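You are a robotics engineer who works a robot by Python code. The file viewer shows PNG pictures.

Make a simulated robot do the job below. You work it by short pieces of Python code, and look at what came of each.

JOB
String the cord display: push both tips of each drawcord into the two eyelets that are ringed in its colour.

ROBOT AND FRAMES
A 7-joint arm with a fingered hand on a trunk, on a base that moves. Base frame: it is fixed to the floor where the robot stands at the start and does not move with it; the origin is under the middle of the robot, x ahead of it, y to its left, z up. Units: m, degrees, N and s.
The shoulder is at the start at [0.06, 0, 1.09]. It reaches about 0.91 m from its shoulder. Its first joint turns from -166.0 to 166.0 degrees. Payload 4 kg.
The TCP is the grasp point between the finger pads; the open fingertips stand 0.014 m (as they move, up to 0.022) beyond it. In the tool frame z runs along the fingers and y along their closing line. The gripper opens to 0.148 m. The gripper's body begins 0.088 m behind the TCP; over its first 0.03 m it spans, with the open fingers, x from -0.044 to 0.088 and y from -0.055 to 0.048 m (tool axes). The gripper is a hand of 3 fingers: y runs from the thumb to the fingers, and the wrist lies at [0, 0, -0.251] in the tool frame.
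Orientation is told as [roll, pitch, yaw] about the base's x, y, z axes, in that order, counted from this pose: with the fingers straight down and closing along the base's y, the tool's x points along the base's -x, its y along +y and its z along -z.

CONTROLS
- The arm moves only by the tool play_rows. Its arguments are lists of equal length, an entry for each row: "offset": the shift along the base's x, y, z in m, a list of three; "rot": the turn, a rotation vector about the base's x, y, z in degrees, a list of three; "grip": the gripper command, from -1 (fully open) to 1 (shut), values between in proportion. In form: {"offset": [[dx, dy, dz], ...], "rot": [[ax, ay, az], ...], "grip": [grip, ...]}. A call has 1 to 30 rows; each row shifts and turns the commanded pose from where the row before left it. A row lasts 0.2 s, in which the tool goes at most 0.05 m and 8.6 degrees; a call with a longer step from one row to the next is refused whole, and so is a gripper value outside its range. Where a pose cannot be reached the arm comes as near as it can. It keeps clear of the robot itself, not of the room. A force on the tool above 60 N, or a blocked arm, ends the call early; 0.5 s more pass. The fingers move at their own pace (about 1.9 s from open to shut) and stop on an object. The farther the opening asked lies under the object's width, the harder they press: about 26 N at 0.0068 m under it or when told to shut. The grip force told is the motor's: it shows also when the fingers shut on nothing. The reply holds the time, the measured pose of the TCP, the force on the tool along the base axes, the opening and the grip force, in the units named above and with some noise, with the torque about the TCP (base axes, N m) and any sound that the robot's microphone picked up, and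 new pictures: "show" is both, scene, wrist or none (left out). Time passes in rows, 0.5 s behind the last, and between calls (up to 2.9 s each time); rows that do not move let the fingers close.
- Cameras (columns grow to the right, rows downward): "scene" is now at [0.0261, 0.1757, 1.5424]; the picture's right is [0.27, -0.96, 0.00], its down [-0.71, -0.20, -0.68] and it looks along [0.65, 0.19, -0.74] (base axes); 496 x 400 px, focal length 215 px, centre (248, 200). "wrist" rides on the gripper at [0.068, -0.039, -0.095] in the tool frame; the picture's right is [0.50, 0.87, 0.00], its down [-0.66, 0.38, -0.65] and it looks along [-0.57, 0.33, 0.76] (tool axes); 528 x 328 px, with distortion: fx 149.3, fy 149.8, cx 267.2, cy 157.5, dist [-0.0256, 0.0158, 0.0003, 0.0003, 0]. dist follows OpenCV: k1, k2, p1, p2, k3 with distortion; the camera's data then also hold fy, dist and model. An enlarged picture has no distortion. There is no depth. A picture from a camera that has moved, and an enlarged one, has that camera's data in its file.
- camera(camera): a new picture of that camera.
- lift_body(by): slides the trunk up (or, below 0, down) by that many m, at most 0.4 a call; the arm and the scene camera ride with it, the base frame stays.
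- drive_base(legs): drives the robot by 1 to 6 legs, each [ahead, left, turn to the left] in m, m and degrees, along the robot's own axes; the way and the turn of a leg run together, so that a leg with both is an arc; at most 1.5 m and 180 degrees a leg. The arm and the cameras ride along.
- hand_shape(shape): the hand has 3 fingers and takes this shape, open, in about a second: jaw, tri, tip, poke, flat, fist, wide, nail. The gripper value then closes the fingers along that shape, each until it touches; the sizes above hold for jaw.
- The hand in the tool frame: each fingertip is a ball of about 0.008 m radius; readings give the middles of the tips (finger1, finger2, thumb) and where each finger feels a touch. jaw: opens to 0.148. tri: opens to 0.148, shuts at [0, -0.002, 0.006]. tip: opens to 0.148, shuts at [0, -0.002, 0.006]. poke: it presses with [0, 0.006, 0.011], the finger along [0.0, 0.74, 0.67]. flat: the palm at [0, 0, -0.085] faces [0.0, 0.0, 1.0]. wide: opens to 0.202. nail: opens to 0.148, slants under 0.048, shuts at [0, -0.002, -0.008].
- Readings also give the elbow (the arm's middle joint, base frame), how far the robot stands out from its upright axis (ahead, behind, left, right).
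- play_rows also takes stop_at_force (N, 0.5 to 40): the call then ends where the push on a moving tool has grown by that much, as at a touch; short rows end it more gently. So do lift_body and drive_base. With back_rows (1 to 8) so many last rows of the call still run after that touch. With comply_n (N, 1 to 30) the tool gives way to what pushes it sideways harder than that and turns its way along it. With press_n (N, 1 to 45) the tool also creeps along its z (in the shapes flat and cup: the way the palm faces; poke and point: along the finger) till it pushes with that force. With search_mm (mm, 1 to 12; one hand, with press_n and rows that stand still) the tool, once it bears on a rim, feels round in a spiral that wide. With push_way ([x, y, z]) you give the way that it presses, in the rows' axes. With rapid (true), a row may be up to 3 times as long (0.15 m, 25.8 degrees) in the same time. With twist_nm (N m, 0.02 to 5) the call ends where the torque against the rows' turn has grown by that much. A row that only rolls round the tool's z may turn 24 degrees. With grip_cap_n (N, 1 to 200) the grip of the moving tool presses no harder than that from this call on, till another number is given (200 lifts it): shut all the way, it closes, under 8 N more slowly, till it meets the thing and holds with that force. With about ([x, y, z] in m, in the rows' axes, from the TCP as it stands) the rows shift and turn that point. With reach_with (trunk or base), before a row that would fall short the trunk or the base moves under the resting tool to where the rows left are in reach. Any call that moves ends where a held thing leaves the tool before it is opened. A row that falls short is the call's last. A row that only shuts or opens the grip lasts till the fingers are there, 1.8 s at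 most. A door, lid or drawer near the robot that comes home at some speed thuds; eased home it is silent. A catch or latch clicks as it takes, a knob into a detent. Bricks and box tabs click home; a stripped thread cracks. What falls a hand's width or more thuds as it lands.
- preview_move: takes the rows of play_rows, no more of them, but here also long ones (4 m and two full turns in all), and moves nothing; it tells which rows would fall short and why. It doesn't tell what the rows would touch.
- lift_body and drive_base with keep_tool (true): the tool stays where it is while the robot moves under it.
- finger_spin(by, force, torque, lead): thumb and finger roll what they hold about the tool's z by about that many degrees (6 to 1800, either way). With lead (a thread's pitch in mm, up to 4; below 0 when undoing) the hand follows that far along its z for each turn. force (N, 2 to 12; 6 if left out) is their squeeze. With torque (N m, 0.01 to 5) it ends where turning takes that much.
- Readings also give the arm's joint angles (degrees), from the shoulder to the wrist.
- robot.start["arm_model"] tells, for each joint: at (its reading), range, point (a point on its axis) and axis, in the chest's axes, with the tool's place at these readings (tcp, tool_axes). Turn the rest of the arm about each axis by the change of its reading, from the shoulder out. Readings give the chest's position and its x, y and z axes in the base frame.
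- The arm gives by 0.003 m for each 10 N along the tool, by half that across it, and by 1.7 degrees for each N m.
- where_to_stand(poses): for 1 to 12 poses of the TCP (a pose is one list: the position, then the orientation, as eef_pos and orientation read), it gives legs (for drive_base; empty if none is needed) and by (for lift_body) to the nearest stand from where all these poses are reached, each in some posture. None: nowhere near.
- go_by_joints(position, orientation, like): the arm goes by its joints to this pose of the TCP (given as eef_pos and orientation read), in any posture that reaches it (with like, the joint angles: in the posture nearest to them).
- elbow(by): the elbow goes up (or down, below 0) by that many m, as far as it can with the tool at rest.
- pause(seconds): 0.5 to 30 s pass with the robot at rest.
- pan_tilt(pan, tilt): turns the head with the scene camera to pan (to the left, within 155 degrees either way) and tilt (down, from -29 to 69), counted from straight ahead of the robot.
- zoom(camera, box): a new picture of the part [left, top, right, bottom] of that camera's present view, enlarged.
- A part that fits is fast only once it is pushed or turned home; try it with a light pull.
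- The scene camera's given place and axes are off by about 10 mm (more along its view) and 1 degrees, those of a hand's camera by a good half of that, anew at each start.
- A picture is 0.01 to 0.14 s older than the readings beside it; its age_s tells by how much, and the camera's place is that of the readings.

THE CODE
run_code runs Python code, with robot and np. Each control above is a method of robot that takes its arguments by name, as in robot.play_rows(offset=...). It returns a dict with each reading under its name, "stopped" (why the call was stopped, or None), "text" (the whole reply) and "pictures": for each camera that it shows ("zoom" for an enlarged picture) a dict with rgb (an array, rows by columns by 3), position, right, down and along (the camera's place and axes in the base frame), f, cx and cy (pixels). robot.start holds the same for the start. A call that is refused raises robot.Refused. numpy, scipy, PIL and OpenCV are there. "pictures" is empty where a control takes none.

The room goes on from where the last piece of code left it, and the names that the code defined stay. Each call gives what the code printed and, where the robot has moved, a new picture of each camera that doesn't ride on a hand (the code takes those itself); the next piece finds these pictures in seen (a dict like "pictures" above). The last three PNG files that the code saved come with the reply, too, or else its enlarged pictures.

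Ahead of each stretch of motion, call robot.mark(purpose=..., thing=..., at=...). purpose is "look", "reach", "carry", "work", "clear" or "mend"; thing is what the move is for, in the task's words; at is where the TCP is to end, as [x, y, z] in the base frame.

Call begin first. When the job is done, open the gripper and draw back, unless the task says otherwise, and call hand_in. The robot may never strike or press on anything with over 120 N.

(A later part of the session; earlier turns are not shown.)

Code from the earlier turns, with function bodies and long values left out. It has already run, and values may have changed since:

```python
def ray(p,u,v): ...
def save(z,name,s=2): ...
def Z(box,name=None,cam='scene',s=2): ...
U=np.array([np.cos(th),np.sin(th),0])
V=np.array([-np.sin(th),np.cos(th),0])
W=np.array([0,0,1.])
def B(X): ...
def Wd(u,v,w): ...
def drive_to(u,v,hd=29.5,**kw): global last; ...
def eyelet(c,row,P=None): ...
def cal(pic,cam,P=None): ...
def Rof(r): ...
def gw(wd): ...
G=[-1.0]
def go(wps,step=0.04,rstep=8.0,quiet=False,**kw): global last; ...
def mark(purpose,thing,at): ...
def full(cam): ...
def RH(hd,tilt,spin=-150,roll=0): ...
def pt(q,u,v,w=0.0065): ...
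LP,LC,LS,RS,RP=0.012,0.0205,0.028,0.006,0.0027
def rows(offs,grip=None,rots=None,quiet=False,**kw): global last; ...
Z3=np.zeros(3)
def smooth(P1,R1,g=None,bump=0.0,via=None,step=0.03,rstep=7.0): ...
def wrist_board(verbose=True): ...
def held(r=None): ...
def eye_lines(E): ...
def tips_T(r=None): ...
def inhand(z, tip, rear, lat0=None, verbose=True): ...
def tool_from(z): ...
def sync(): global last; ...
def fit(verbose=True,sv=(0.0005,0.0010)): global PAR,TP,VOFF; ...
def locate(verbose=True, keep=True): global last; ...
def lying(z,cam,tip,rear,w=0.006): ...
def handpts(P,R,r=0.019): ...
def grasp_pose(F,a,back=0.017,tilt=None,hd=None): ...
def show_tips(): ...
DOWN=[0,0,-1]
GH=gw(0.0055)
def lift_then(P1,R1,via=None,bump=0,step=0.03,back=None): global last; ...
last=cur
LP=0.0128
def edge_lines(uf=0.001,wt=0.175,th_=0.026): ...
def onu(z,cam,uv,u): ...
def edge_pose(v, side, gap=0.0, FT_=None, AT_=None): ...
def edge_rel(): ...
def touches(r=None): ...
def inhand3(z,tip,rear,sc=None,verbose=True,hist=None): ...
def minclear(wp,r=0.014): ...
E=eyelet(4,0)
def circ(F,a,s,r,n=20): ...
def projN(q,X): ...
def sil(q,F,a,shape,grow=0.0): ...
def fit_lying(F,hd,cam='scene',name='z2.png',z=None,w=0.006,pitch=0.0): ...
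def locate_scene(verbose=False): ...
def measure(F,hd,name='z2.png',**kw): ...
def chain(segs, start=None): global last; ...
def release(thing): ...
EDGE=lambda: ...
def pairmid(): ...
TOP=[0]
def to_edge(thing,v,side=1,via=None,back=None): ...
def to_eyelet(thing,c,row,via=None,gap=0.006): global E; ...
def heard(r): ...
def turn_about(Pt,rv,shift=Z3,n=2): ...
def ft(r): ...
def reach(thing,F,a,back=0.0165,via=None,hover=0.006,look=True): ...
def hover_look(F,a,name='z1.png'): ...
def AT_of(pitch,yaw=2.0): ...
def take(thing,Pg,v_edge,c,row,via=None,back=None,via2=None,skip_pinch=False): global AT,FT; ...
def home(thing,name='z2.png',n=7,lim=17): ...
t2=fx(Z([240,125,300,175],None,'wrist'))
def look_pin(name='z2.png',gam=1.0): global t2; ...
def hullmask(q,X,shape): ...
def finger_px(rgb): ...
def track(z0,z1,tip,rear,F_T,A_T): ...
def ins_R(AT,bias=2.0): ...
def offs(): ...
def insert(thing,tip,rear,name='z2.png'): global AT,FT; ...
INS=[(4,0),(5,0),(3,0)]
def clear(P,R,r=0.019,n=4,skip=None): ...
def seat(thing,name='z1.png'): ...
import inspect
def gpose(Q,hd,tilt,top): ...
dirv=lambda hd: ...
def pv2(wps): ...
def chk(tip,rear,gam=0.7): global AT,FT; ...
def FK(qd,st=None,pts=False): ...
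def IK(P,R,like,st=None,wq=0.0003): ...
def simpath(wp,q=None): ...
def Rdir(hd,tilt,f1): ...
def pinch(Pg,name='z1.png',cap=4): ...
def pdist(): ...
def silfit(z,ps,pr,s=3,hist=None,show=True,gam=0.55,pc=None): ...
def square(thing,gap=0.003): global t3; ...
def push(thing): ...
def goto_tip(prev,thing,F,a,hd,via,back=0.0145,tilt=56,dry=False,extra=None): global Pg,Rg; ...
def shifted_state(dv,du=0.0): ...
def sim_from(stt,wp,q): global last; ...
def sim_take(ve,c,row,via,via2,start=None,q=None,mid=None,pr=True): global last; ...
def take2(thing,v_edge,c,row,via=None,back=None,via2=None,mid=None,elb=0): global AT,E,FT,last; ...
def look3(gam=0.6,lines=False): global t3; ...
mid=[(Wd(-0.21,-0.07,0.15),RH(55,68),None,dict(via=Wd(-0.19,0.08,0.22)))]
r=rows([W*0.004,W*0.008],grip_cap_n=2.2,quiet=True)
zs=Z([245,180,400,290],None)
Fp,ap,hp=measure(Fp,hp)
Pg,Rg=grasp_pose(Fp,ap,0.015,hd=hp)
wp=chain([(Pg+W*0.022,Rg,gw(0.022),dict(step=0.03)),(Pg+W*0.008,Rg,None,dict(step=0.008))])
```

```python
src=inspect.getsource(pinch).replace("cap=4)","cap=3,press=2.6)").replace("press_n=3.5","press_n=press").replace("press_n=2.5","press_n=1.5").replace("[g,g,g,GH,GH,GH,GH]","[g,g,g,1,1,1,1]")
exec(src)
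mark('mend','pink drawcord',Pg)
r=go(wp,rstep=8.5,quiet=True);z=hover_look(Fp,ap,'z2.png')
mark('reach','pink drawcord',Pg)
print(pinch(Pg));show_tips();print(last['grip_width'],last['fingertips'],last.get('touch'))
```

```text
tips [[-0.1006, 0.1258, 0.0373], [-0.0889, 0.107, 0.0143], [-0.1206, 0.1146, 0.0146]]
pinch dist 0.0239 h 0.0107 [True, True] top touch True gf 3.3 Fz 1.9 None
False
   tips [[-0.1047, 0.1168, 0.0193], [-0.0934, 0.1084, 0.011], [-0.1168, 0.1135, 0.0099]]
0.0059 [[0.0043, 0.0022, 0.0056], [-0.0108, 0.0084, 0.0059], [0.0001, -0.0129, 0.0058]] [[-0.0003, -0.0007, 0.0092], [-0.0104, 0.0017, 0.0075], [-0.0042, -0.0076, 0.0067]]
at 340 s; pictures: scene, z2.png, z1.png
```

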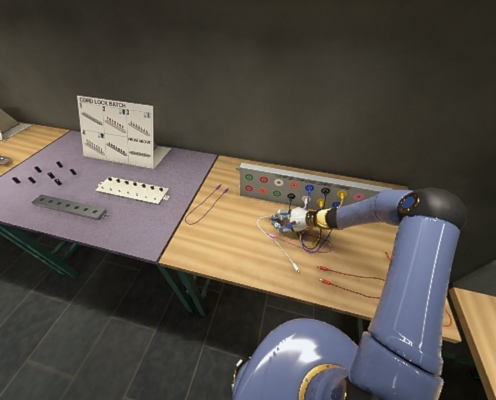

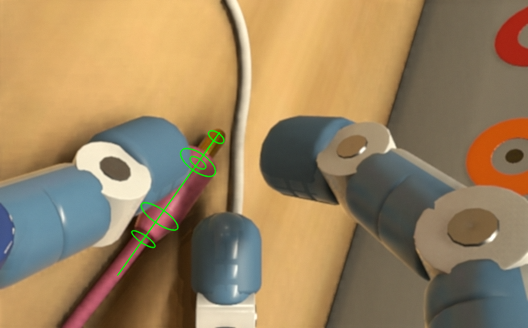

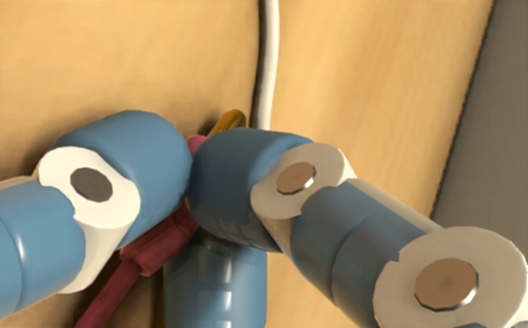

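```python
src=src.replace("[g,g,g,1,1,1,1]","[g,g,g,GH,GH,GH,GH]");exec(src)
r=rows([Z3]*3,GH,press_n=3,push_way=DOWN,grip_cap_n=2.5,quiet=True)
save(Z([235,115,315,185],None,'wrist'),'z1.png',1);sync();show_tips();print(pdist(),last['grip_width'],last['grip_force'],last['wrist_force'],last['fingertips'],last.get('touch'))
```

```text
tips [[-0.1039, 0.1167, 0.0228], [-0.0941, 0.1064, 0.0082], [-0.1164, 0.1122, 0.0089]]
0.0231 0.0054 0.1 [-0.1, -1.1, 3.1] [[0.0086, 0.0052, 0.0052], [-0.0116, 0.0073, 0.0072], [0.0007, -0.0122, 0.0068]] [None, [-0.0083, 0.0017, 0.0087], [-0.004, -0.0079, 0.0085]]
at 341 s; pictures: scene, z1.png
```

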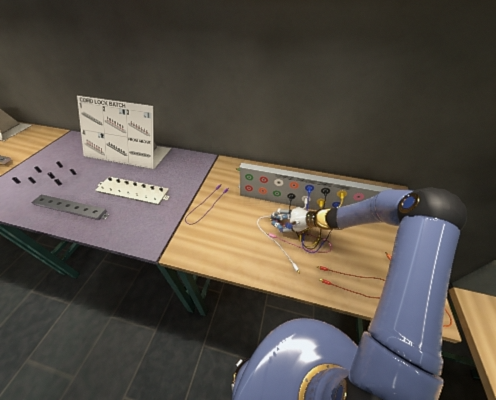

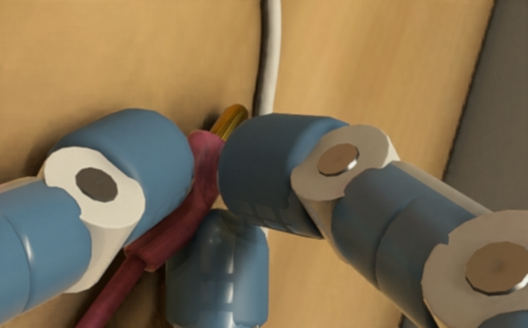

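```python
mark('mend','pink drawcord',Pg)
rows([W*0.001,Z3],gw(0.018),quiet=True)
print(pinch(Pg));show_tips();print(last['grip_width'],last['fingertips'],last.get('touch'))
```

```text
pinch dist 0.0232 h 0.0088 [True, True] top touch False gf 2.7 Fz 1.1 None
True
   tips [[-0.1047, 0.1167, 0.0223], [-0.095, 0.1078, 0.0098], [-0.1177, 0.1119, 0.0083]]
0.0116 [[0.0078, 0.0049, 0.004], [-0.01, 0.0079, 0.0059], [-0.0002, -0.0131, 0.0053]] [None, [-0.0097, 0.0018, 0.0058], [-0.0041, -0.0102, 0.0087]]
at 345 s; pictures: scene, z1.png
```

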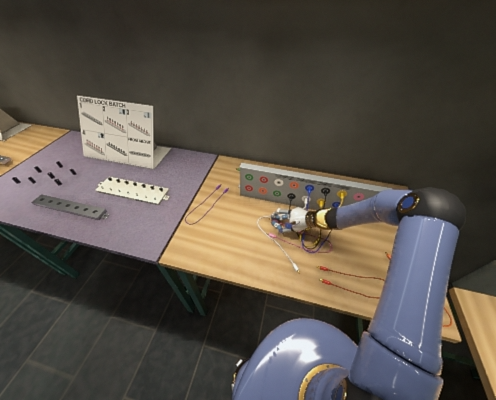

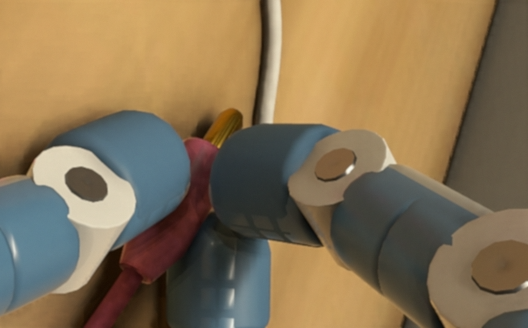

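```python
def to_edge(thing,v,side=1,via=None,back=None,pre=None):
    Pe,Re=edge_pose(v,side,0.007);mark('carry',thing,Pe)
    P0=np.array(last['eef_pos']);bk=Z3 if back is None else back
    off=[(P0+W*0.004,None,None),(P0+W*0.012+bk,None,None)]
    return off+chain((pre or [])+[(Pe,Re,None,dict(via=via))],start=(off[-1][0],Rof(last))),Pe
src=inspect.getsource(take2).replace("mid=None,elb=0)","mid=None,elb=0,pre=None)").replace("via=via,back=back)","via=via,back=back,pre=pre)");exec(src);SRC_TAKE2=src
pre=[(Wd(-0.11,0.2,0.055),RH(78,58),None,dict(step=0.03))]
wp,Pe=to_edge('pink drawcord',0.165,via=Wd(-0.09,0.21,0.2),pre=pre);qs=simpath(wp);print(pv2(wp),len(wp),qs[::3],qs[-1],sorted(minclear(wp)[:-1],key=lambda x:x[1])[:3])
```

```text
every row is in reach 13 [[  15.   60.   22.   97. -109.  -39.   95.]
 [  11.   58.   24.   97. -107.  -37.   97.]
 [   9.   55.   28.   98. -104.  -33.   93.]
 [  12.   48.   33.   99. -102.  -31.   77.]
 [  15.   51.   33.   90. -105.  -34.   62.]] [  15.   51.   33.   90. -105.  -34.   62.] [('f2tip', 0.02), ('f2dip', 0.029), ('f2pip', 0.041)]
at 345 s; pictures: scene
```

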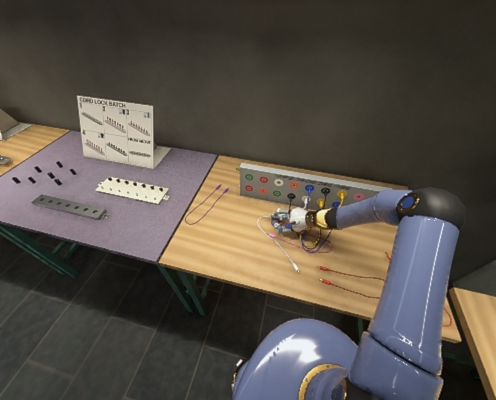

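```python
mid=[(Wd(-0.21,-0.07,0.15),RH(55,68),None,dict(via=Wd(-0.19,0.12,0.22)))]
print(take2('pink drawcord',0.165,8,0,via=Wd(-0.09,0.21,0.2),pre=pre,via2=Wd(-0.2,-0.24,0.09),mid=mid))
zs=Z([245,180,400,290],None);save(zs,'z3.png',2)
```

```text
at edge 348.7 [14.7, 51.2, 32.5, 88.8, -105.1, -34.3, 61.9] None 2.5
edge lat,up -0.0031 0.0142 dist 0.0232
touch lat,up 0.0013 0.0084 F 1.8
pressed lat,up 0.0018 0.0016 F [-3.8, -4.0, 1.9] None
seated [True, True, True] 5.6 None
at eyelet 357.8 [48.1, 62.6, 28.8, 115.1, -28.0, -56.9, 39.7] None 5.3
ok
at 359 s; pictures: scene, z1.png, z2.png, z3.png
```

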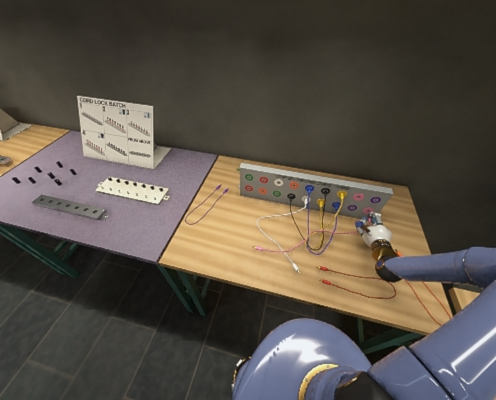

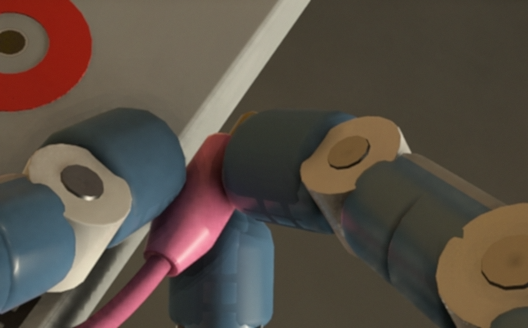

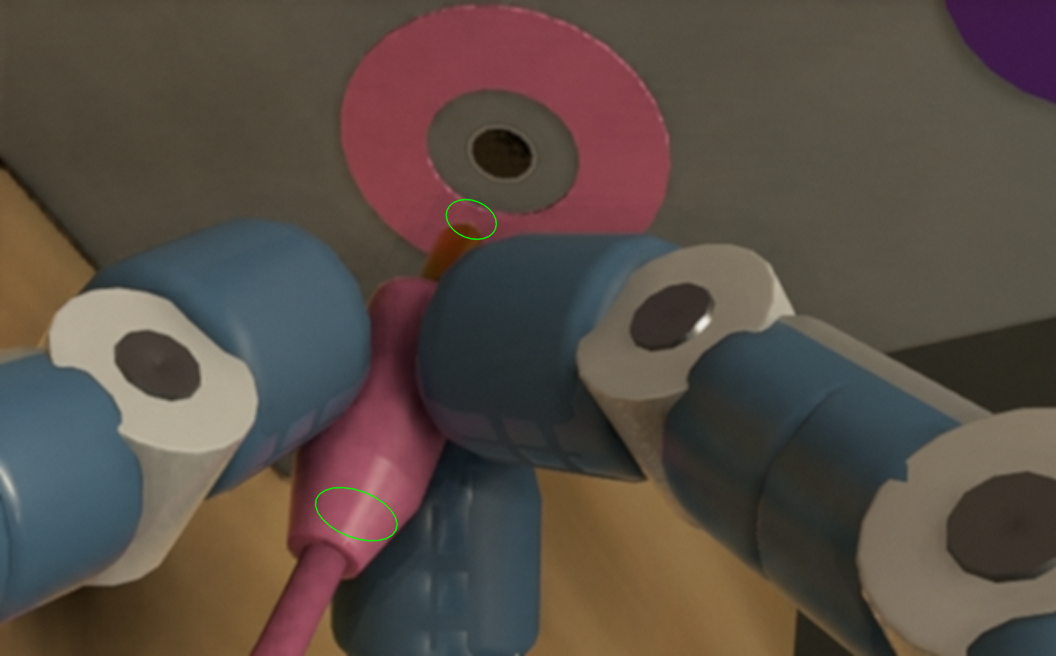

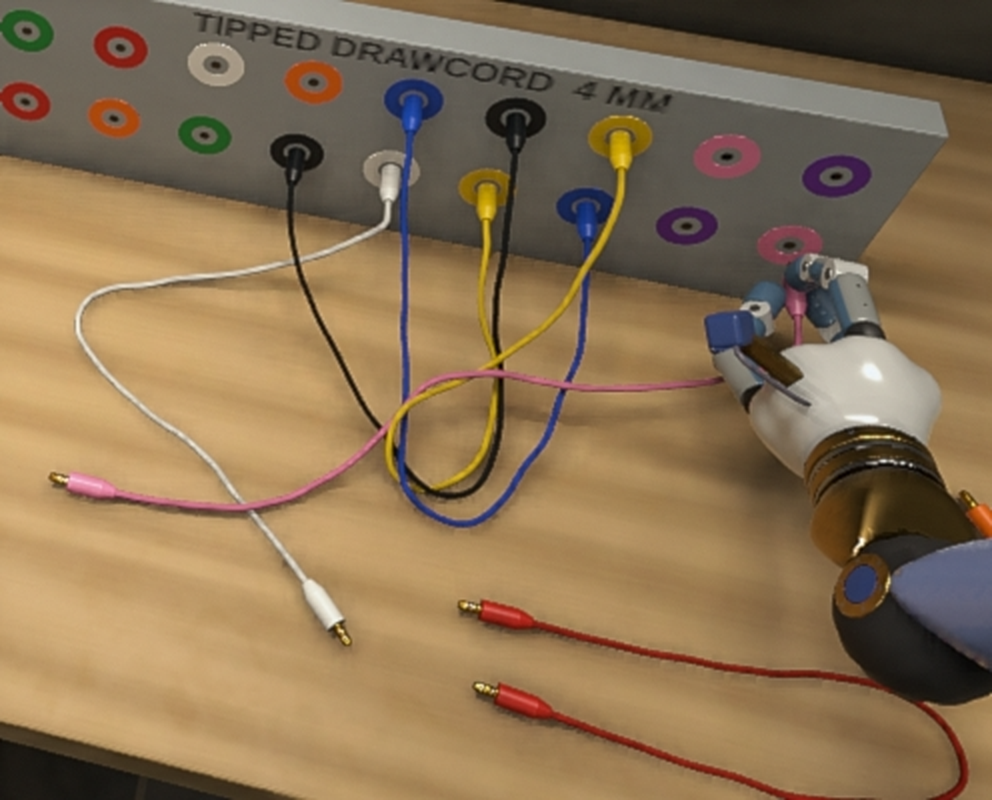

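```python
chk((456,248),(323,556))
```

```text
FT [0.0018 0.     0.0165] AT [0.323 0.164 0.932] pitch 68.8 yaw 1.1 tips [[-0.0082, -0.0001, 0.0121], [-0.0119, -0.012, -0.0013], [-0.0129, 0.0118, -0.004]] res [-0.  -0.1 -0.2  0.5  0.2  0.7  1.7  1.2]
off [-11.5  -0.7  -2.6] hd 1.1 pitch 6.2
hand at home {'f1tip': -0.003, 'thtip': 0.003, 'f2tip': 0.004, 'f1dip': 0.007, 'thdip': 0.019} el 18.2 palm h 0.098
at 359 s; pictures: z2.png
```

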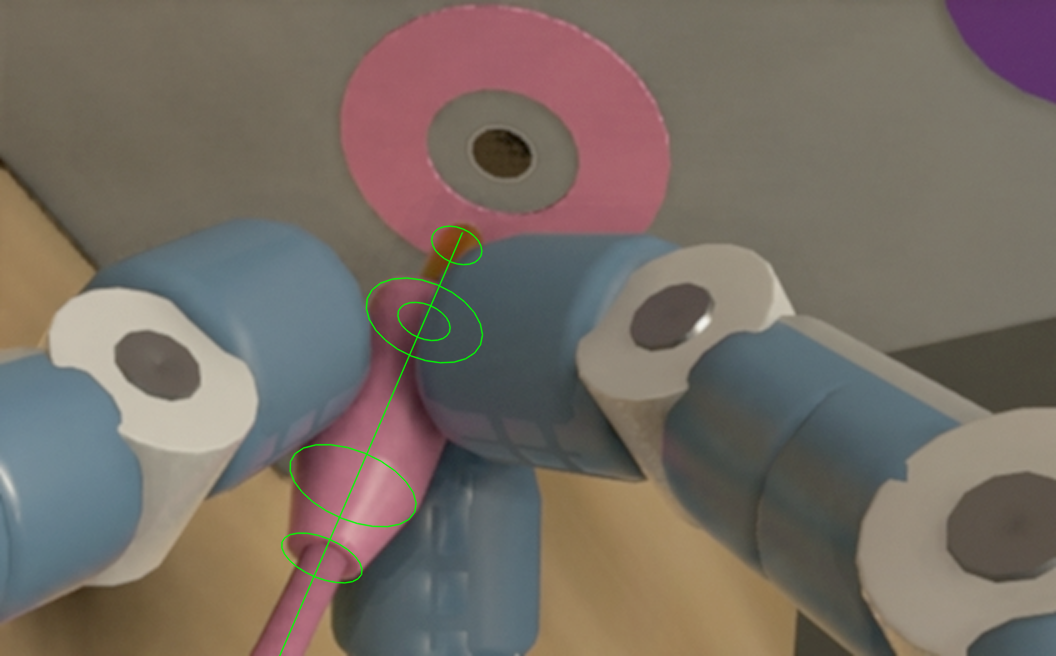

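```python
print(insert('pink drawcord',(456,248),(323,556)))
```

```text
FT [0.0018 0.     0.0165] AT [0.323 0.164 0.932] pitch 68.8 yaw 1.1 tips [[-0.0082, -0.0001, 0.0121], [-0.0119, -0.012, -0.0013], [-0.0129, 0.0118, -0.004]] res [-0.  -0.1 -0.2  0.5  0.2  0.7  1.7  1.2]
off [-11.5  -0.7  -2.6] hd 1.1 pitch 6.2
tracked [[458, 246], [327, 556]]
off [-1.5 -0.  -0. ] hd 0.4 pitch 3.0
stage1 (array([-2.1, -0.8,  0.2]), array([-0.  ,  0.01, -0.02])) True off [2.7 0.  1.7] hd 0.5 pitch 3.0
False
at 361 s; pictures: scene, z1.png, z2.png
```

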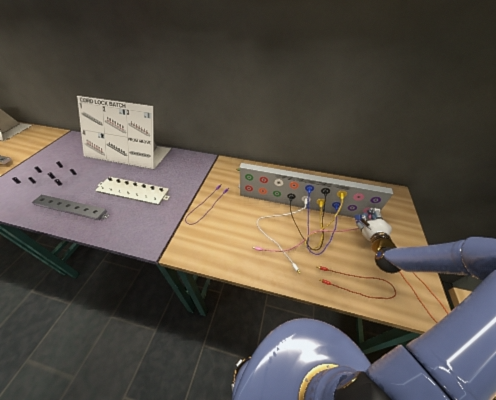

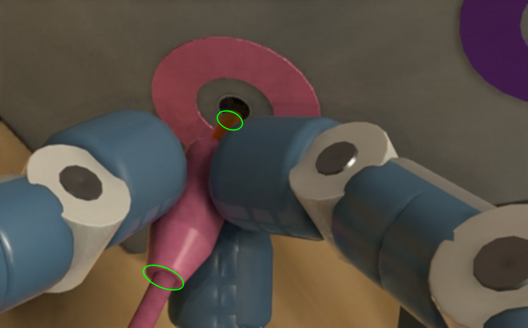

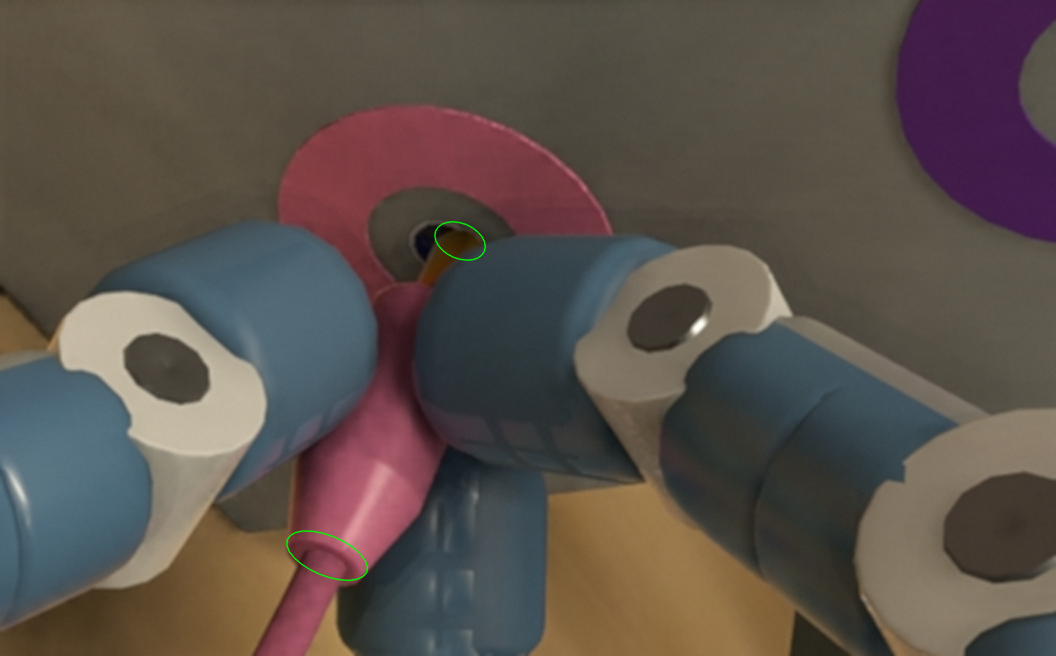

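```python
def touch_off(tip,z=None):
    q=cal(t2 if z is None else z,'wrist');o,d=ray(q,tip[0]/2,tip[1]/2);X=o+d*((E-U*RP-o)@U)/(d@U);return X-(E-U*RP)
dd=touch_off((459,252));print((B(E+dd)-B(E)).round(4))
FT,AT=inhand3(t2,(459,252),(327,562));print(offs())
```

```text
[0.     0.0012 0.0032]
FT [0.0021 0.0003 0.0157] AT [0.319 0.163 0.934] pitch 69.0 yaw 1.0 tips [[-0.0077, -0.0, 0.0115], [-0.012, -0.0109, -0.0007], [-0.0126, 0.0108, -0.0041]] res [-0.   0.1 -0.8  0.3 -0.6 -0.2  1.5  1.6]
off [ 1.9 -0.2  2. ] hd -0.1 pitch 2.7
at 361 s; pictures: none, as the robot has not moved
```

```python
mark('mend','pink drawcord',E-Rof(last)@FT)
r=rows([-U*0.003,-V*0.0005-W*0.0026,Z3]+[U*0.002]*5,stop_at_force=7,quiet=True)
locate(keep=False,verbose=False);F,a=held();dep=(F+LP*a-E)@U;print('stage1',ft(r),bool(r['stopped']),offs())
if dep>0.0062:
    mark('work','pink drawcord',E-Rof(last)@FT);print(home('pink drawcord',n=5,lim=16))
else: look_pin()
```

```text
stage1 (array([-4.2,  0. , -0.2]), array([0.01, 0.01, 0.01])) False off [ 8.2 -0.4  0.3] hd -0.1 pitch 2.7
home (array([-11.5,  -0.9,   4.5]), array([-0.02,  0.01, -0.01])) ['heard: snap'] False gf 15.7
pull 3.9 [] None
virtual depth 0.0136
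True
at 366 s; pictures: scene, z2.png
```

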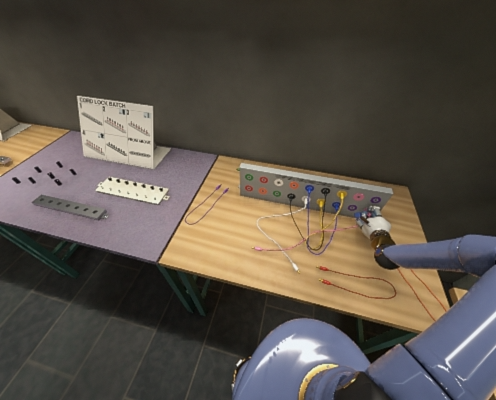

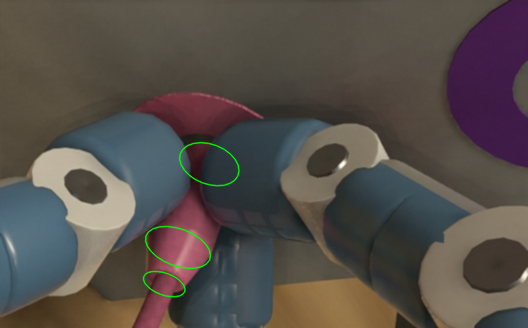

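```python
INS.append((8,0))
zs=Z([180,160,280,240],None);save(zs,'z3.png',2)
P0=np.array(last['eef_pos']);st=(P0-U*0.04+W*0.014,Rof(last))
wpA=chain([(Wd(-0.13,0.1,0.21),RH(-5,68),gw(0.022),dict(via=Wd(-0.15,-0.22,0.25),step=0.04))],start=st)
qs=simpath([(st[0],None)]+wpA);print(pv2([(st[0],None,None)]+wpA),len(wpA),qs[::3],qs[-1],minclear(wpA))
print(B(np.r_[last['robot x, y, heading'][:2],0]))
```

```text
every row is in reach 11 [[ 48.  57.  29. 120. -23. -55.  39.]
 [ 49.  36.  36. 137. -11. -54.  41.]
 [ 36.  24.  44. 145.  15. -56.  38.]
 [ 16.  27.  49. 139.  42. -63.  28.]] [  3.  34.  50. 130.  53. -70.  21.] [('f1tip', 0.054), ('f1tip', 0.071), ('f1tip', 0.086), ('f1tip', 0.101), ('f1tip', 0.113), ('thtip', 0.12), ('thtip', 0.124), ('thtip', 0.126), ('f1tip', 0.126), ('f1tip', 0.124), ('f1tip', 0.121)]
[-0.69969823 -0.08983674 -0.8       ]
at 366 s; pictures: scene, z3.png
```

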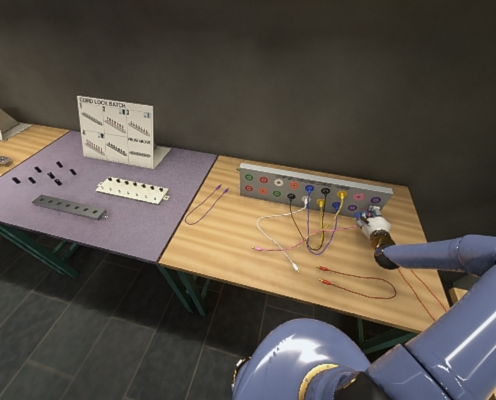

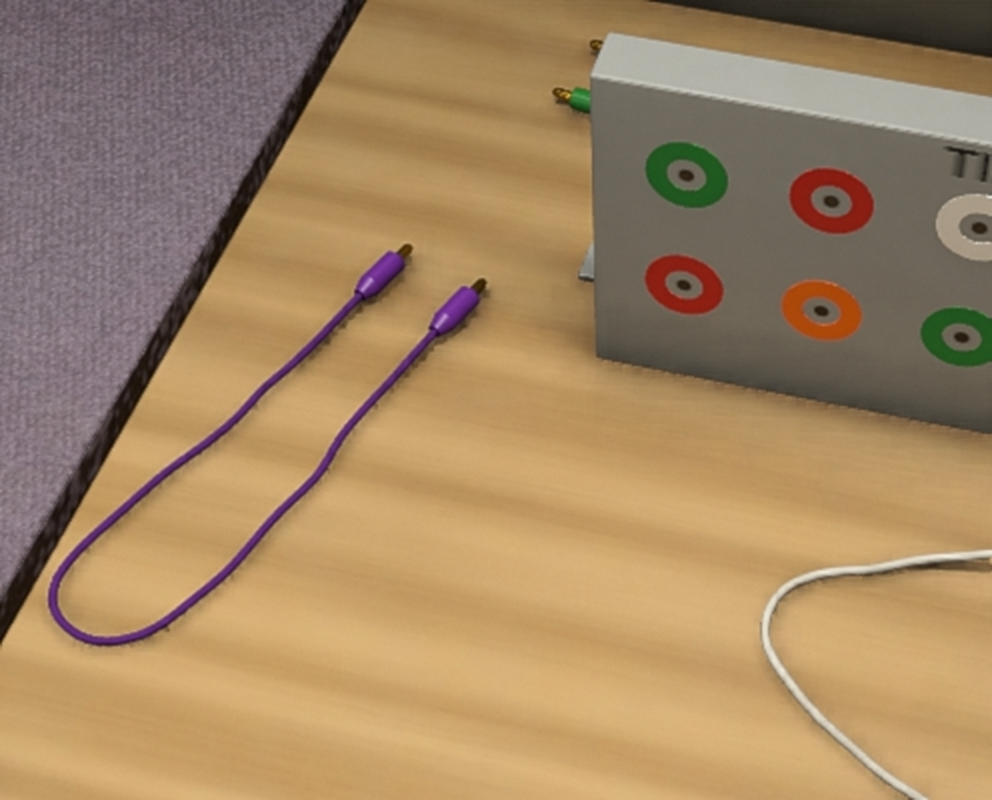

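```python
Fu,au,hu=lying(zs,'scene',(482,283),(435,331));Fu2,au2,hu2=lying(zs,'scene',(407,248),(361,294))
go(release('pink drawcord'),quiet=True)
Pg,Rg=grasp_pose(Fu,au,0.0145);mark('reach','purple drawcord',Pg)
r=go(wpA,rstep=8.5)
x,y,h=last['robot x, y, heading'];b=B(np.r_[x,y,0.8])
r=drive_to(b[0]-0.003,0.10,hd=h);print(r['stopped'],r['robot x, y, heading'],B(np.r_[r['robot x, y, heading'][:2],0.8]),B(r['eef_pos']),r['joint angles'])
zs=Z([165,140,450,340],'z3.png')
```

```text
F [0.0197 0.3572 0.006 ] hd -17.9 len 0.0377
F [0.0332 0.3995 0.006 ] hd -17.0 len 0.037
t 371.4 B [-0.1325  0.1031  0.212 ] ori [ 51.5  53.5 -96.8] F [0.6, 0.4, 0.7] T [0.0, 0.04, 0.01] w 0.0213 gf 0.1 stop None
    fingertips: [[0.0164, 0.0096, 0.0066], [-0.0158, 0.0099, 0.0057], [-0.0005, -0.0203, 0.0063]]
    joint angles: [2.6, 34.4, 49.9, 129.6, 53.6, -70.5, 21.0]
    joints allow a turn about the tool's z of: [210.0, -210.0]
None [0.0676, 0.215, 29.6] [-0.69829785  0.09881526  0.        ] [-0.13628301  0.29460752  0.2119    ] [2.8, 34.3, 49.9, 129.7, 53.3, -70.3, 21.2]
at 373 s; pictures: scene, z3.png
```

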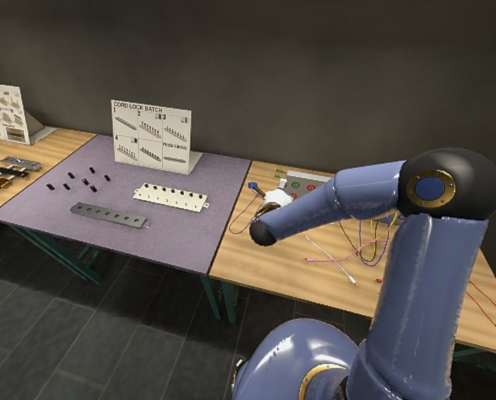

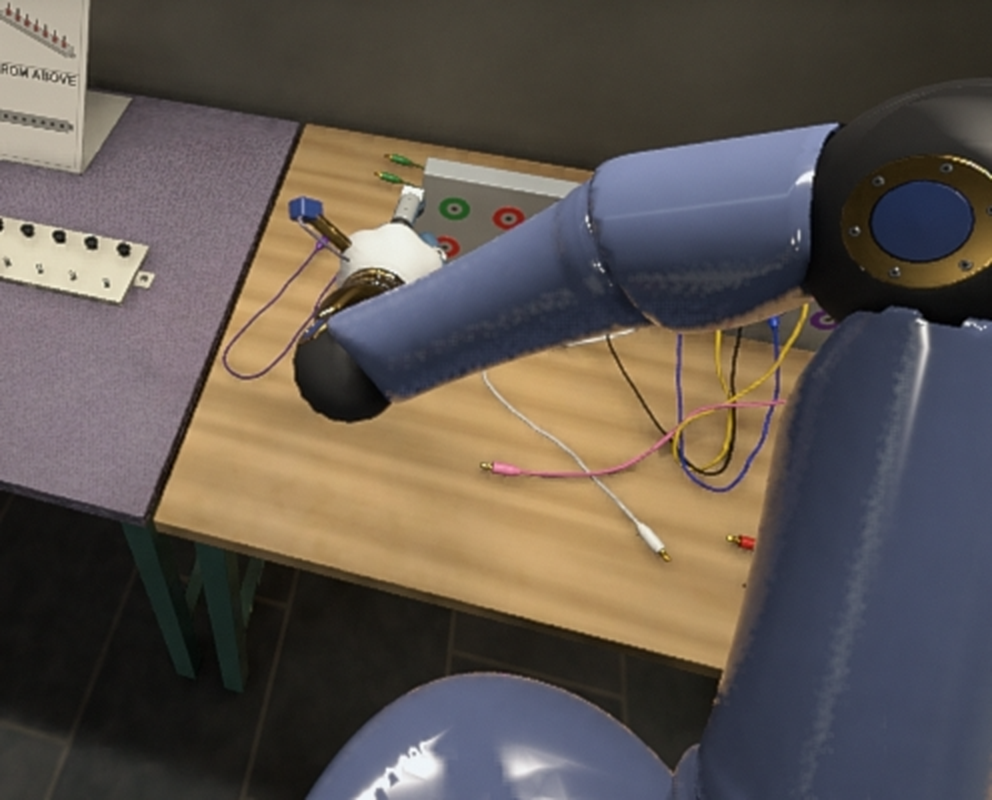

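```python
locate(keep=False,verbose=True)
Pg,Rg=grasp_pose(Fu,au,0.0145,hd=hu+3);print(clear(Pg,Rg))
wp=chain([(Pg+W*0.022,Rg,gw(0.022),dict(via=Wd(-0.07,0.375,0.14),step=0.035)),(Pg+W*0.008,Rg,None,dict(step=0.008))]);print(minclear(wp,0.019),pv2(wp))
q_now=np.array(last['joint angles']);q_up,e=IK(np.array(last['eef_pos']),Rof(last),[-20,20,10,130,80,-55,30]);print(q_up.round(),e)
def sim_edge(ve,pre,via,start,q):
    Pe,Re=edge_pose(ve,1,0.007);w2=chain([(start[0]+W*0.012,None,None,{})]+pre+[(Pe,Re,None,dict(via=via))],start=start)
    return w2,simpath(w2,q)
for q0 in(q_now,q_up):
    q=simpath(wp,q0)[-1];print('grasp',q)
    for pre in([],[(Wd(-0.08,0.31,0.14),RH(40,76),None,dict(via=Wd(-0.05,0.37,0.08)))]):
        w2,qs=sim_edge(0.2,pre,Wd(-0.1,0.33,0.2) if not pre else Wd(-0.08,0.24,0.21),(Pg,Rg),q);print(len(w2),qs[-1],'max j6',qs[:,5].max(),sorted(minclear(w2)[:-1],key=lambda x:x[1])[:2])
```

```text
locate [(0, 0), (0, 1), (2, 0)] shift [ 0.3  0.1 -0.2] [-0.02  0.03 -0.01] rms 0.43
{'f2dip': 0.041, 'f2tip': 0.046, 'f2pip': 0.057, 'f1dip': 0.058}
[('f1tip', 0.104), ('f1tip', 0.086), ('f1tip', 0.075), ('f1tip', 0.068), ('f2tip', 0.059), ('f2tip', 0.052), ('f2dip', 0.041), ('f2dip', 0.041), ('f2dip', 0.041)] every row is in reach
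[-27.  25.  15. 130.  55. -56.  33.] 0.0012713746281453624
grasp [-13.  72.  40.  78.  59. -64.   3.]
17 [  34.   54.   37.   87. -124.  -45.   69.] max j6 -22.0 [('f2tip', 0.012), ('f2tip', 0.017)]
19 [  31.   52.   33.   87. -121.  -47.   67.] max j6 -33.0 [('f2tip', 0.017), ('f2tip', 0.026)]
grasp [-28.  65.  14.  78.  75. -48.  11.]
17 [ 11.  48.   2.  87. -99. -63.  61.] max j6 -46.0 [('f2tip', 0.012), ('f2tip', 0.017)]
19 [ 10.  48.  -1.  87. -98. -64.  60.] max j6 -46.0 [('f2tip', 0.017), ('f2tip', 0.026)]
at 373 s; pictures: scene, 998_zoom.png, 999_zoom.png, 1000_zoom.png
```

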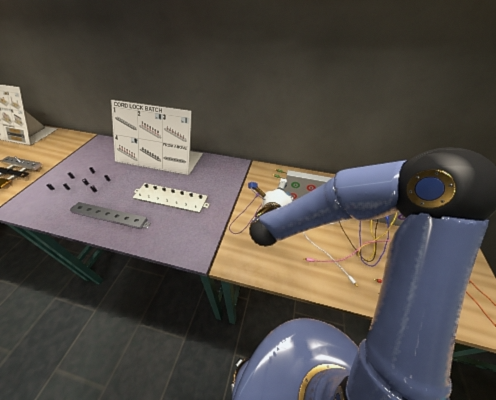

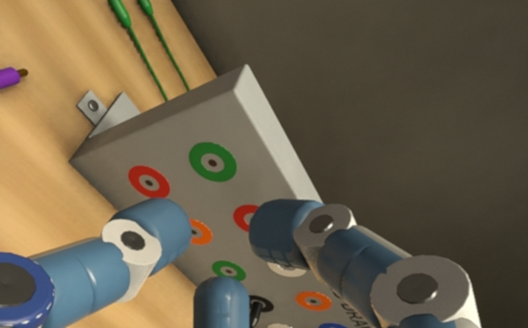

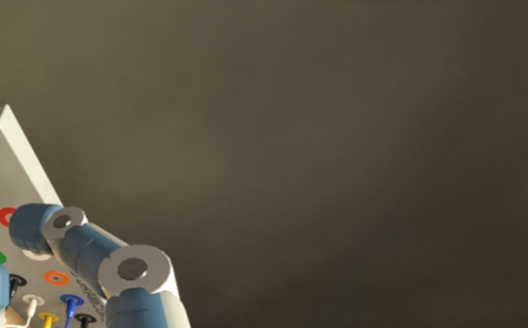

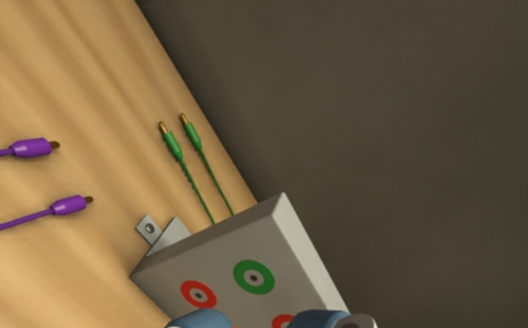

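```python
Fu,au,hu=fit_lying(Fu,hu,cam='wrist',name='z2.png')
Pg,Rg=grasp_pose(Fu,au,0.015,hd=hu)
wp=chain([(Pg+W*0.022,Rg,gw(0.022),dict(via=Wd(-0.07,0.375,0.14),step=0.035)),(Pg+W*0.008,Rg,None,dict(step=0.008))]);print(pv2(wp))
r=go(wp,rstep=8.5);z=hover_look(Fu,au)
gz=full('wrist');save(gz,'z3.png',2)
```

```text
lying [0.0195 0.357  0.006 ] hd -17.3
every row is in reach
t 375.6 B [0.0053 0.3613 0.0276] ori [  36.8   45.8 -120.3] F [-0.8, -0.4, -0.1] T [0.02, -0.03, 0.01] w 0.0213 gf 0.1 stop None
    fingertips: [[0.0164, 0.0096, 0.0066], [-0.0158, 0.0099, 0.0057], [-0.0005, -0.0203, 0.0063]]
    joint angles: [-14.6, 72.6, 39.5, 76.0, 62.2, -65.2, 2.5]
    joints allow a turn about the tool's z of: [210.0, -180.0]
   tips [[0.0205, 0.3581, 0.0378], [0.0001, 0.3472, 0.0154], [0.0097, 0.3796, 0.0134]]
at 376 s; pictures: scene, z2.png, z1.png, z3.png
```

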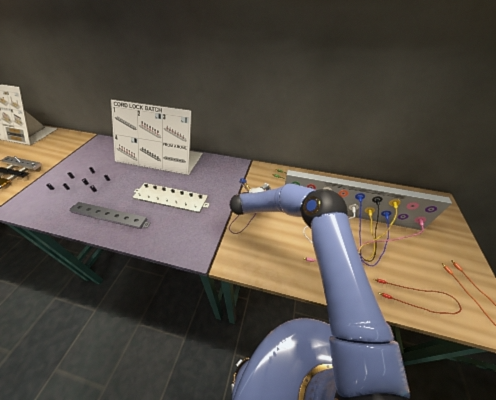

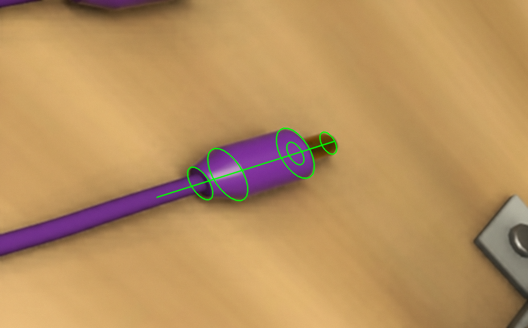

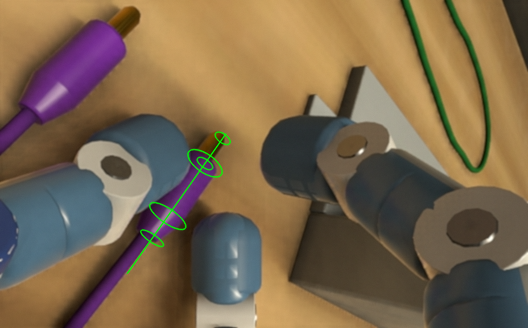

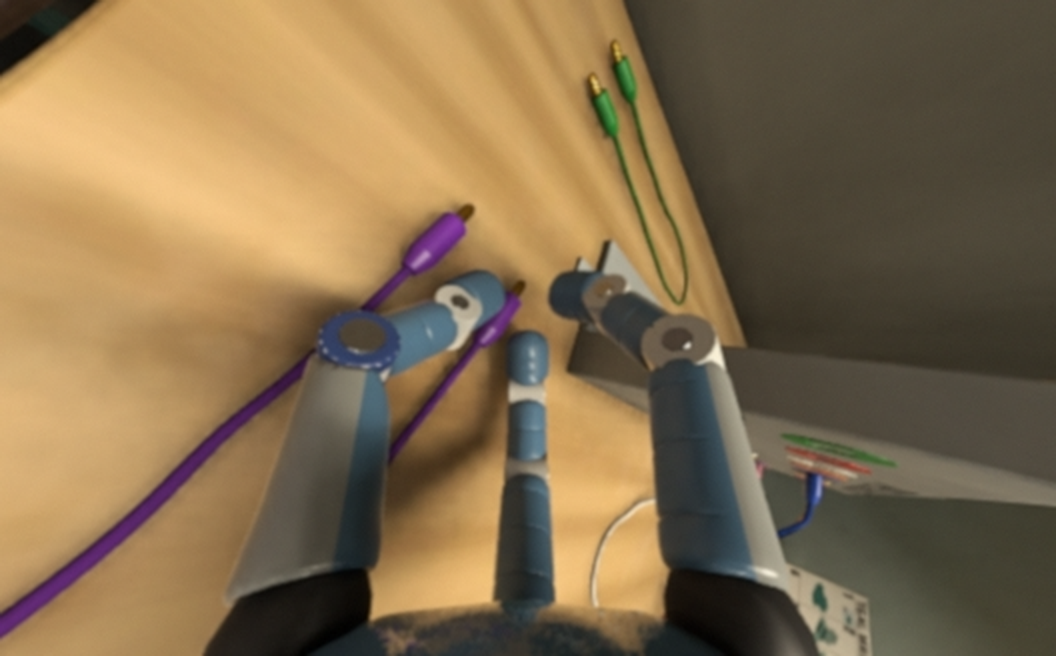

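```python
q=cal(gz,'wrist')
print('green',[B(pt(q,*p,0.005)).round(3).tolist()[:2] for p in [(592,76),(614,137),(645,235),(678,303),(686,270),(660,200),(634,103),(615,43)]])
print('foot',[B(pt(q,*p,0.003)).round(3).tolist()[:2] for p in [(608,242),(582,258),(568,372)]],'back edge',[B(pt(q,*p,0.0)).round(3).tolist()[:2] for p in [(625,3),(690,190),(742,340)]])
zg=Z([285,10,355,160],None,'wrist');save(zg,'z3.png',2)
Pg=Pg-au*0.0008
print(pinch(Pg));show_tips();print(last['grip_width'])
```

```text
green [[0.175, 0.36], [0.165, 0.322], [0.137, 0.243], [0.125, 0.134], [0.17, 0.13], [0.184, 0.232], [0.212, 0.311], [0.22, 0.351]]
foot [[0.099, 0.29], [0.071, 0.313], [0.001, 0.292]] back edge [[0.269, 0.351], [0.265, 0.154], [0.255, -0.329]]
pinch dist 0.0219 h 0.0105 [True, True] top touch False gf 3.3 Fz 3.1 None
True
   tips [[0.0108, 0.3598, 0.0206], [0.0033, 0.3499, 0.0079], [0.0089, 0.3711, 0.0078]]
0.0084
at 379 s; pictures: scene, z3.png, z1.png
```

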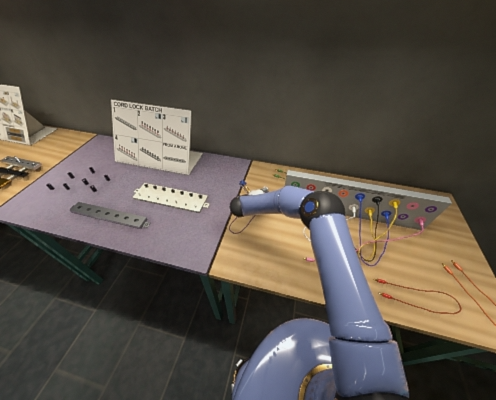

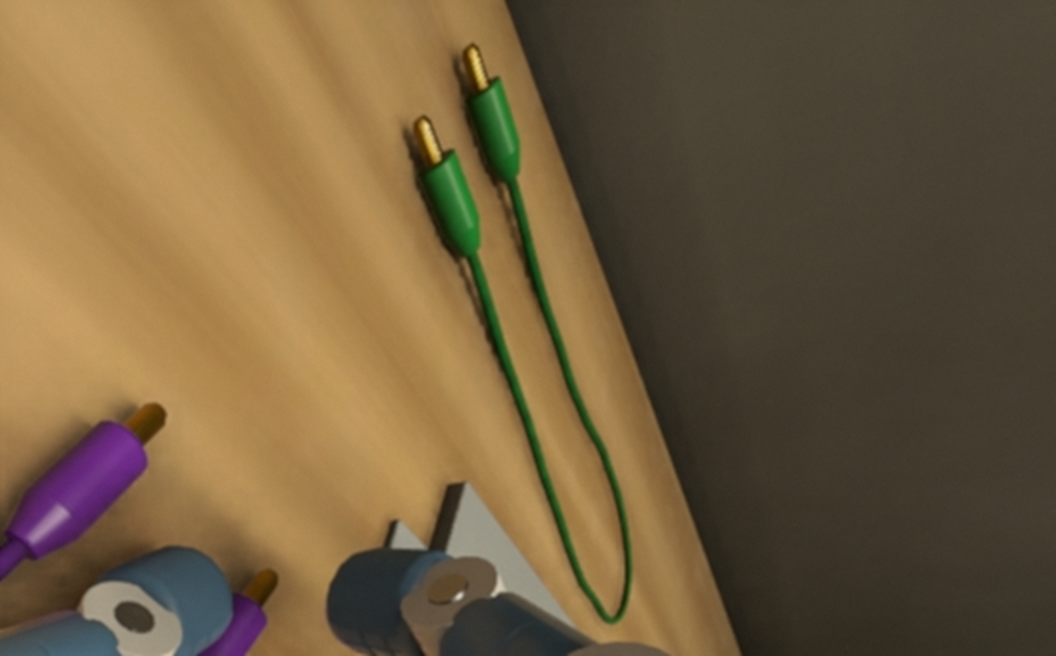

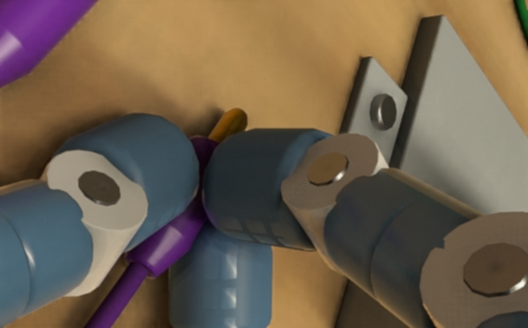

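```python
def pinch(Pg,name='z1.png',cap=3,press=2.6,n=1):
    sync();d=Pg+W*0.0005-np.array(last['eef_pos']);h=d*[1,1,0];t0=last['t']
    if np.linalg.norm(h)>0.003:
        rows([h+W*min(0,d[2]+0.006),Z3],quiet=True);sync();d=Pg+W*0.0005-np.array(last['eef_pos'])
    rows([d],gw(0.0185) if G[0]<gw(0.0219) else (gw(0.018) if G[0]>gw(0.01) else G[0]),quiet=True)
    g=G[0];t1=last['t']
    r=rows([Z3]*(3+n),[g,g,g]+[GH]*n,press_n=press,push_way=DOWN,grip_cap_n=cap,quiet=True)
    for k in range(4):
        T=tips_T();tc=touches();ii=[i for i in range(3) if i!=TOP[0]];dist=np.linalg.norm(T[ii[0]]-T[ii[1]]);h=B(pairmid())[2]
        inner=[bool(tc[i] is not None and (tc[i]-T[i])@(T[j]-T[i])/dist>0.0025) for i,j in(ii,ii[::-1])]
        print('t',round(r['t']-t1,1),'pinch dist',round(dist,4),'h',round(h,4),inner,'top touch',tc[TOP[0]] is not None,'gf',r['grip_force'],'w',r['grip_width'],'Fz',r['wrist_force'][2],r['stopped'])
        if all(inner) or k==3: break
        r=rows([Z3],quiet=True)
    if name: z=Z([235,115,315,185],None,'wrist');save(z,name,1)
    sync();show_tips()
    return all(inner) and dist>0.0222
mark('mend','purple drawcord',Pg)
print(pinch(Pg))
```

```text
t 2.0 pinch dist 0.0226 h 0.0089 [True, True] top touch False gf 2.9 w 0.0078 Fz 2.9 None
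   tips [[0.0112, 0.3606, 0.0192], [0.0028, 0.3499, 0.008], [0.0088, 0.3717, 0.0075]]
True
at 382 s; pictures: scene, z1.png
```

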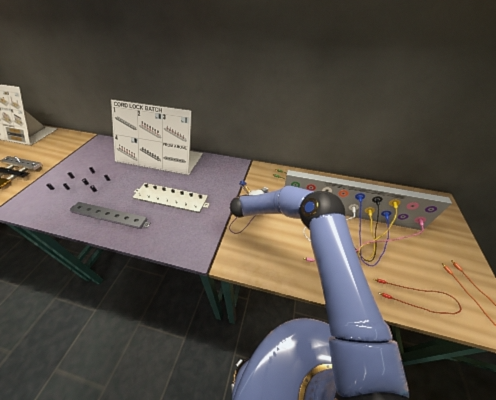

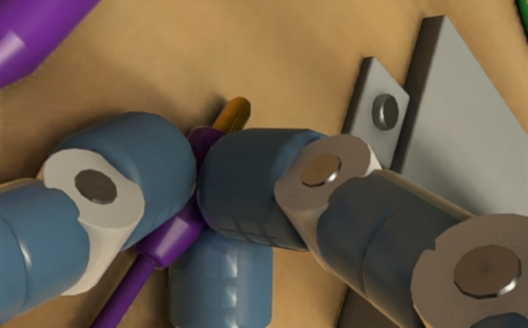

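```python
def testlift(thing,ve):
    mark('carry',thing,edge_pose(ve,1,0.007)[0])
    r=rows([W*0.004,W*0.008],grip_cap_n=2.2,quiet=True);print(r['stopped'],pdist(),r['grip_force'],r['grip_width'],r['fingertips'],r.get('touch'))
    save(Z([235,115,315,185],None,'wrist'),'z1.png',1)
testlift('purple drawcord',0.2)
```

```text
None 0.0224 1.7 0.0074 [[0.0068, 0.0029, 0.0034], [-0.0114, 0.0066, 0.0061], [-0.0007, -0.0131, 0.0058]] [None, [-0.0085, 0.0014, 0.0069], [-0.0036, -0.0088, 0.0085]]
at 383 s; pictures: scene, z1.png
```

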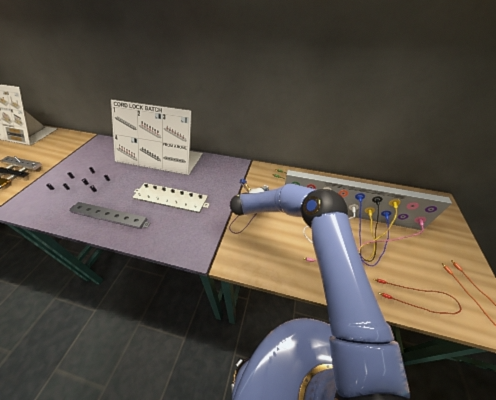

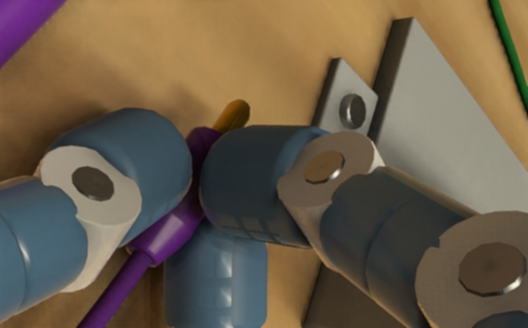

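```python
r=rows([W*0.002],grip_cap_n=1.2,quiet=True);print(r['stopped'],pdist(),r['grip_force'],r['grip_width'],r['fingertips'],r.get('touch'))
save(Z([235,115,315,185],None,'wrist'),'z1.png',1)
```

```text
None 0.0233 1.0 0.0069 [[0.0065, 0.0039, 0.0036], [-0.0109, 0.0071, 0.0066], [0.0001, -0.0134, 0.0072]] [None, [-0.0089, 0.0018, 0.0079], [-0.0043, -0.0084, 0.0083]]
at 383 s; pictures: scene, z1.png
```

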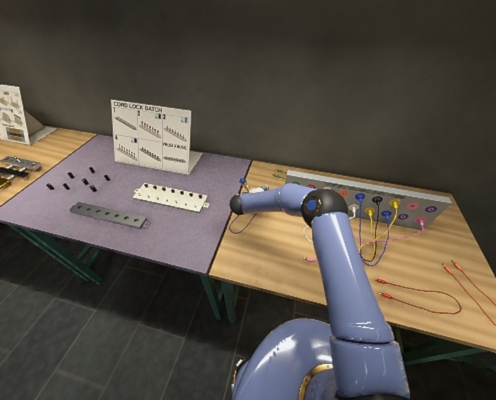

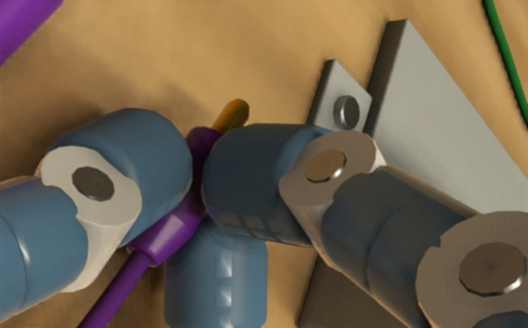

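```python
wp,Pe=to_edge('purple drawcord',0.235,via=Wd(-0.1,0.35,0.19));qs=simpath(wp);print(pv2(wp),len(wp),qs[::3],qs[-1],sorted(minclear(wp)[:-1],key=lambda x:x[1])[:3])
Pe,Re=edge_pose(0.235,1,0.012);Ri=ins_R(AT_of(72,0));Pi=eyelet(7,0)-U*0.02-Ri@np.array([0.004,0.001,0.0197])
mid=[(Wd(-0.2,-0.12,0.19),RH(40,70),None,dict(via=Wd(-0.2,0.16,0.24),step=0.035))]
w2=chain(mid+[(Pi,Ri,None,dict(via=Wd(-0.16,-0.19,0.1)))],start=(Pe,Re));q2=simpath(w2,qs[-1]);print(len(w2),q2[::3],q2[-1],minclear(w2)[-6:])
```

```text
every row is in reach 19 [[ -15.   72.   39.   77.   63.  -65.    3.]
 [ -11.   64.   38.   92.   52.  -63.    5.]
 [  -5.   55.   35.  108.   33.  -58.    7.]
 [   4.   48.   34.  118.    9.  -51.    8.]
 [  19.   44.   37.  119.  -23.  -39.   13.]
 [  37.   52.   50.  108.  -74.  -23.   34.]
 [  30.   53.   36.   88. -120.  -42.   67.]] [  30.   53.   36.   88. -120.  -42.   67.] [('f2tip', 0.011), ('f2tip', 0.015), ('f2tip', 0.019)]
21 [[  36.   48.   39.   98. -115.  -40.   65.]
 [  52.   39.   42.  116. -105.  -44.   63.]
 [  64.   35.   38.  123. -106.  -53.   71.]
 [  70.   36.   31.  119. -111.  -59.   84.]
 [  73.   41.   24.  108. -116.  -64.   99.]
 [  73.   51.   26.  107. -100.  -52.   87.]
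 [  69.   62.   31.  104.  -74.  -43.   68.]] [ 62.  67.  31. 100. -50. -43.  53.] [('f1tip', 0.14), ('f1tip', 0.12), ('f1tip', 0.098), ('f1tip', 0.074), ('f1tip', 0.048), ('f1tip', 0.021)]
at 383 s; pictures: scene
```

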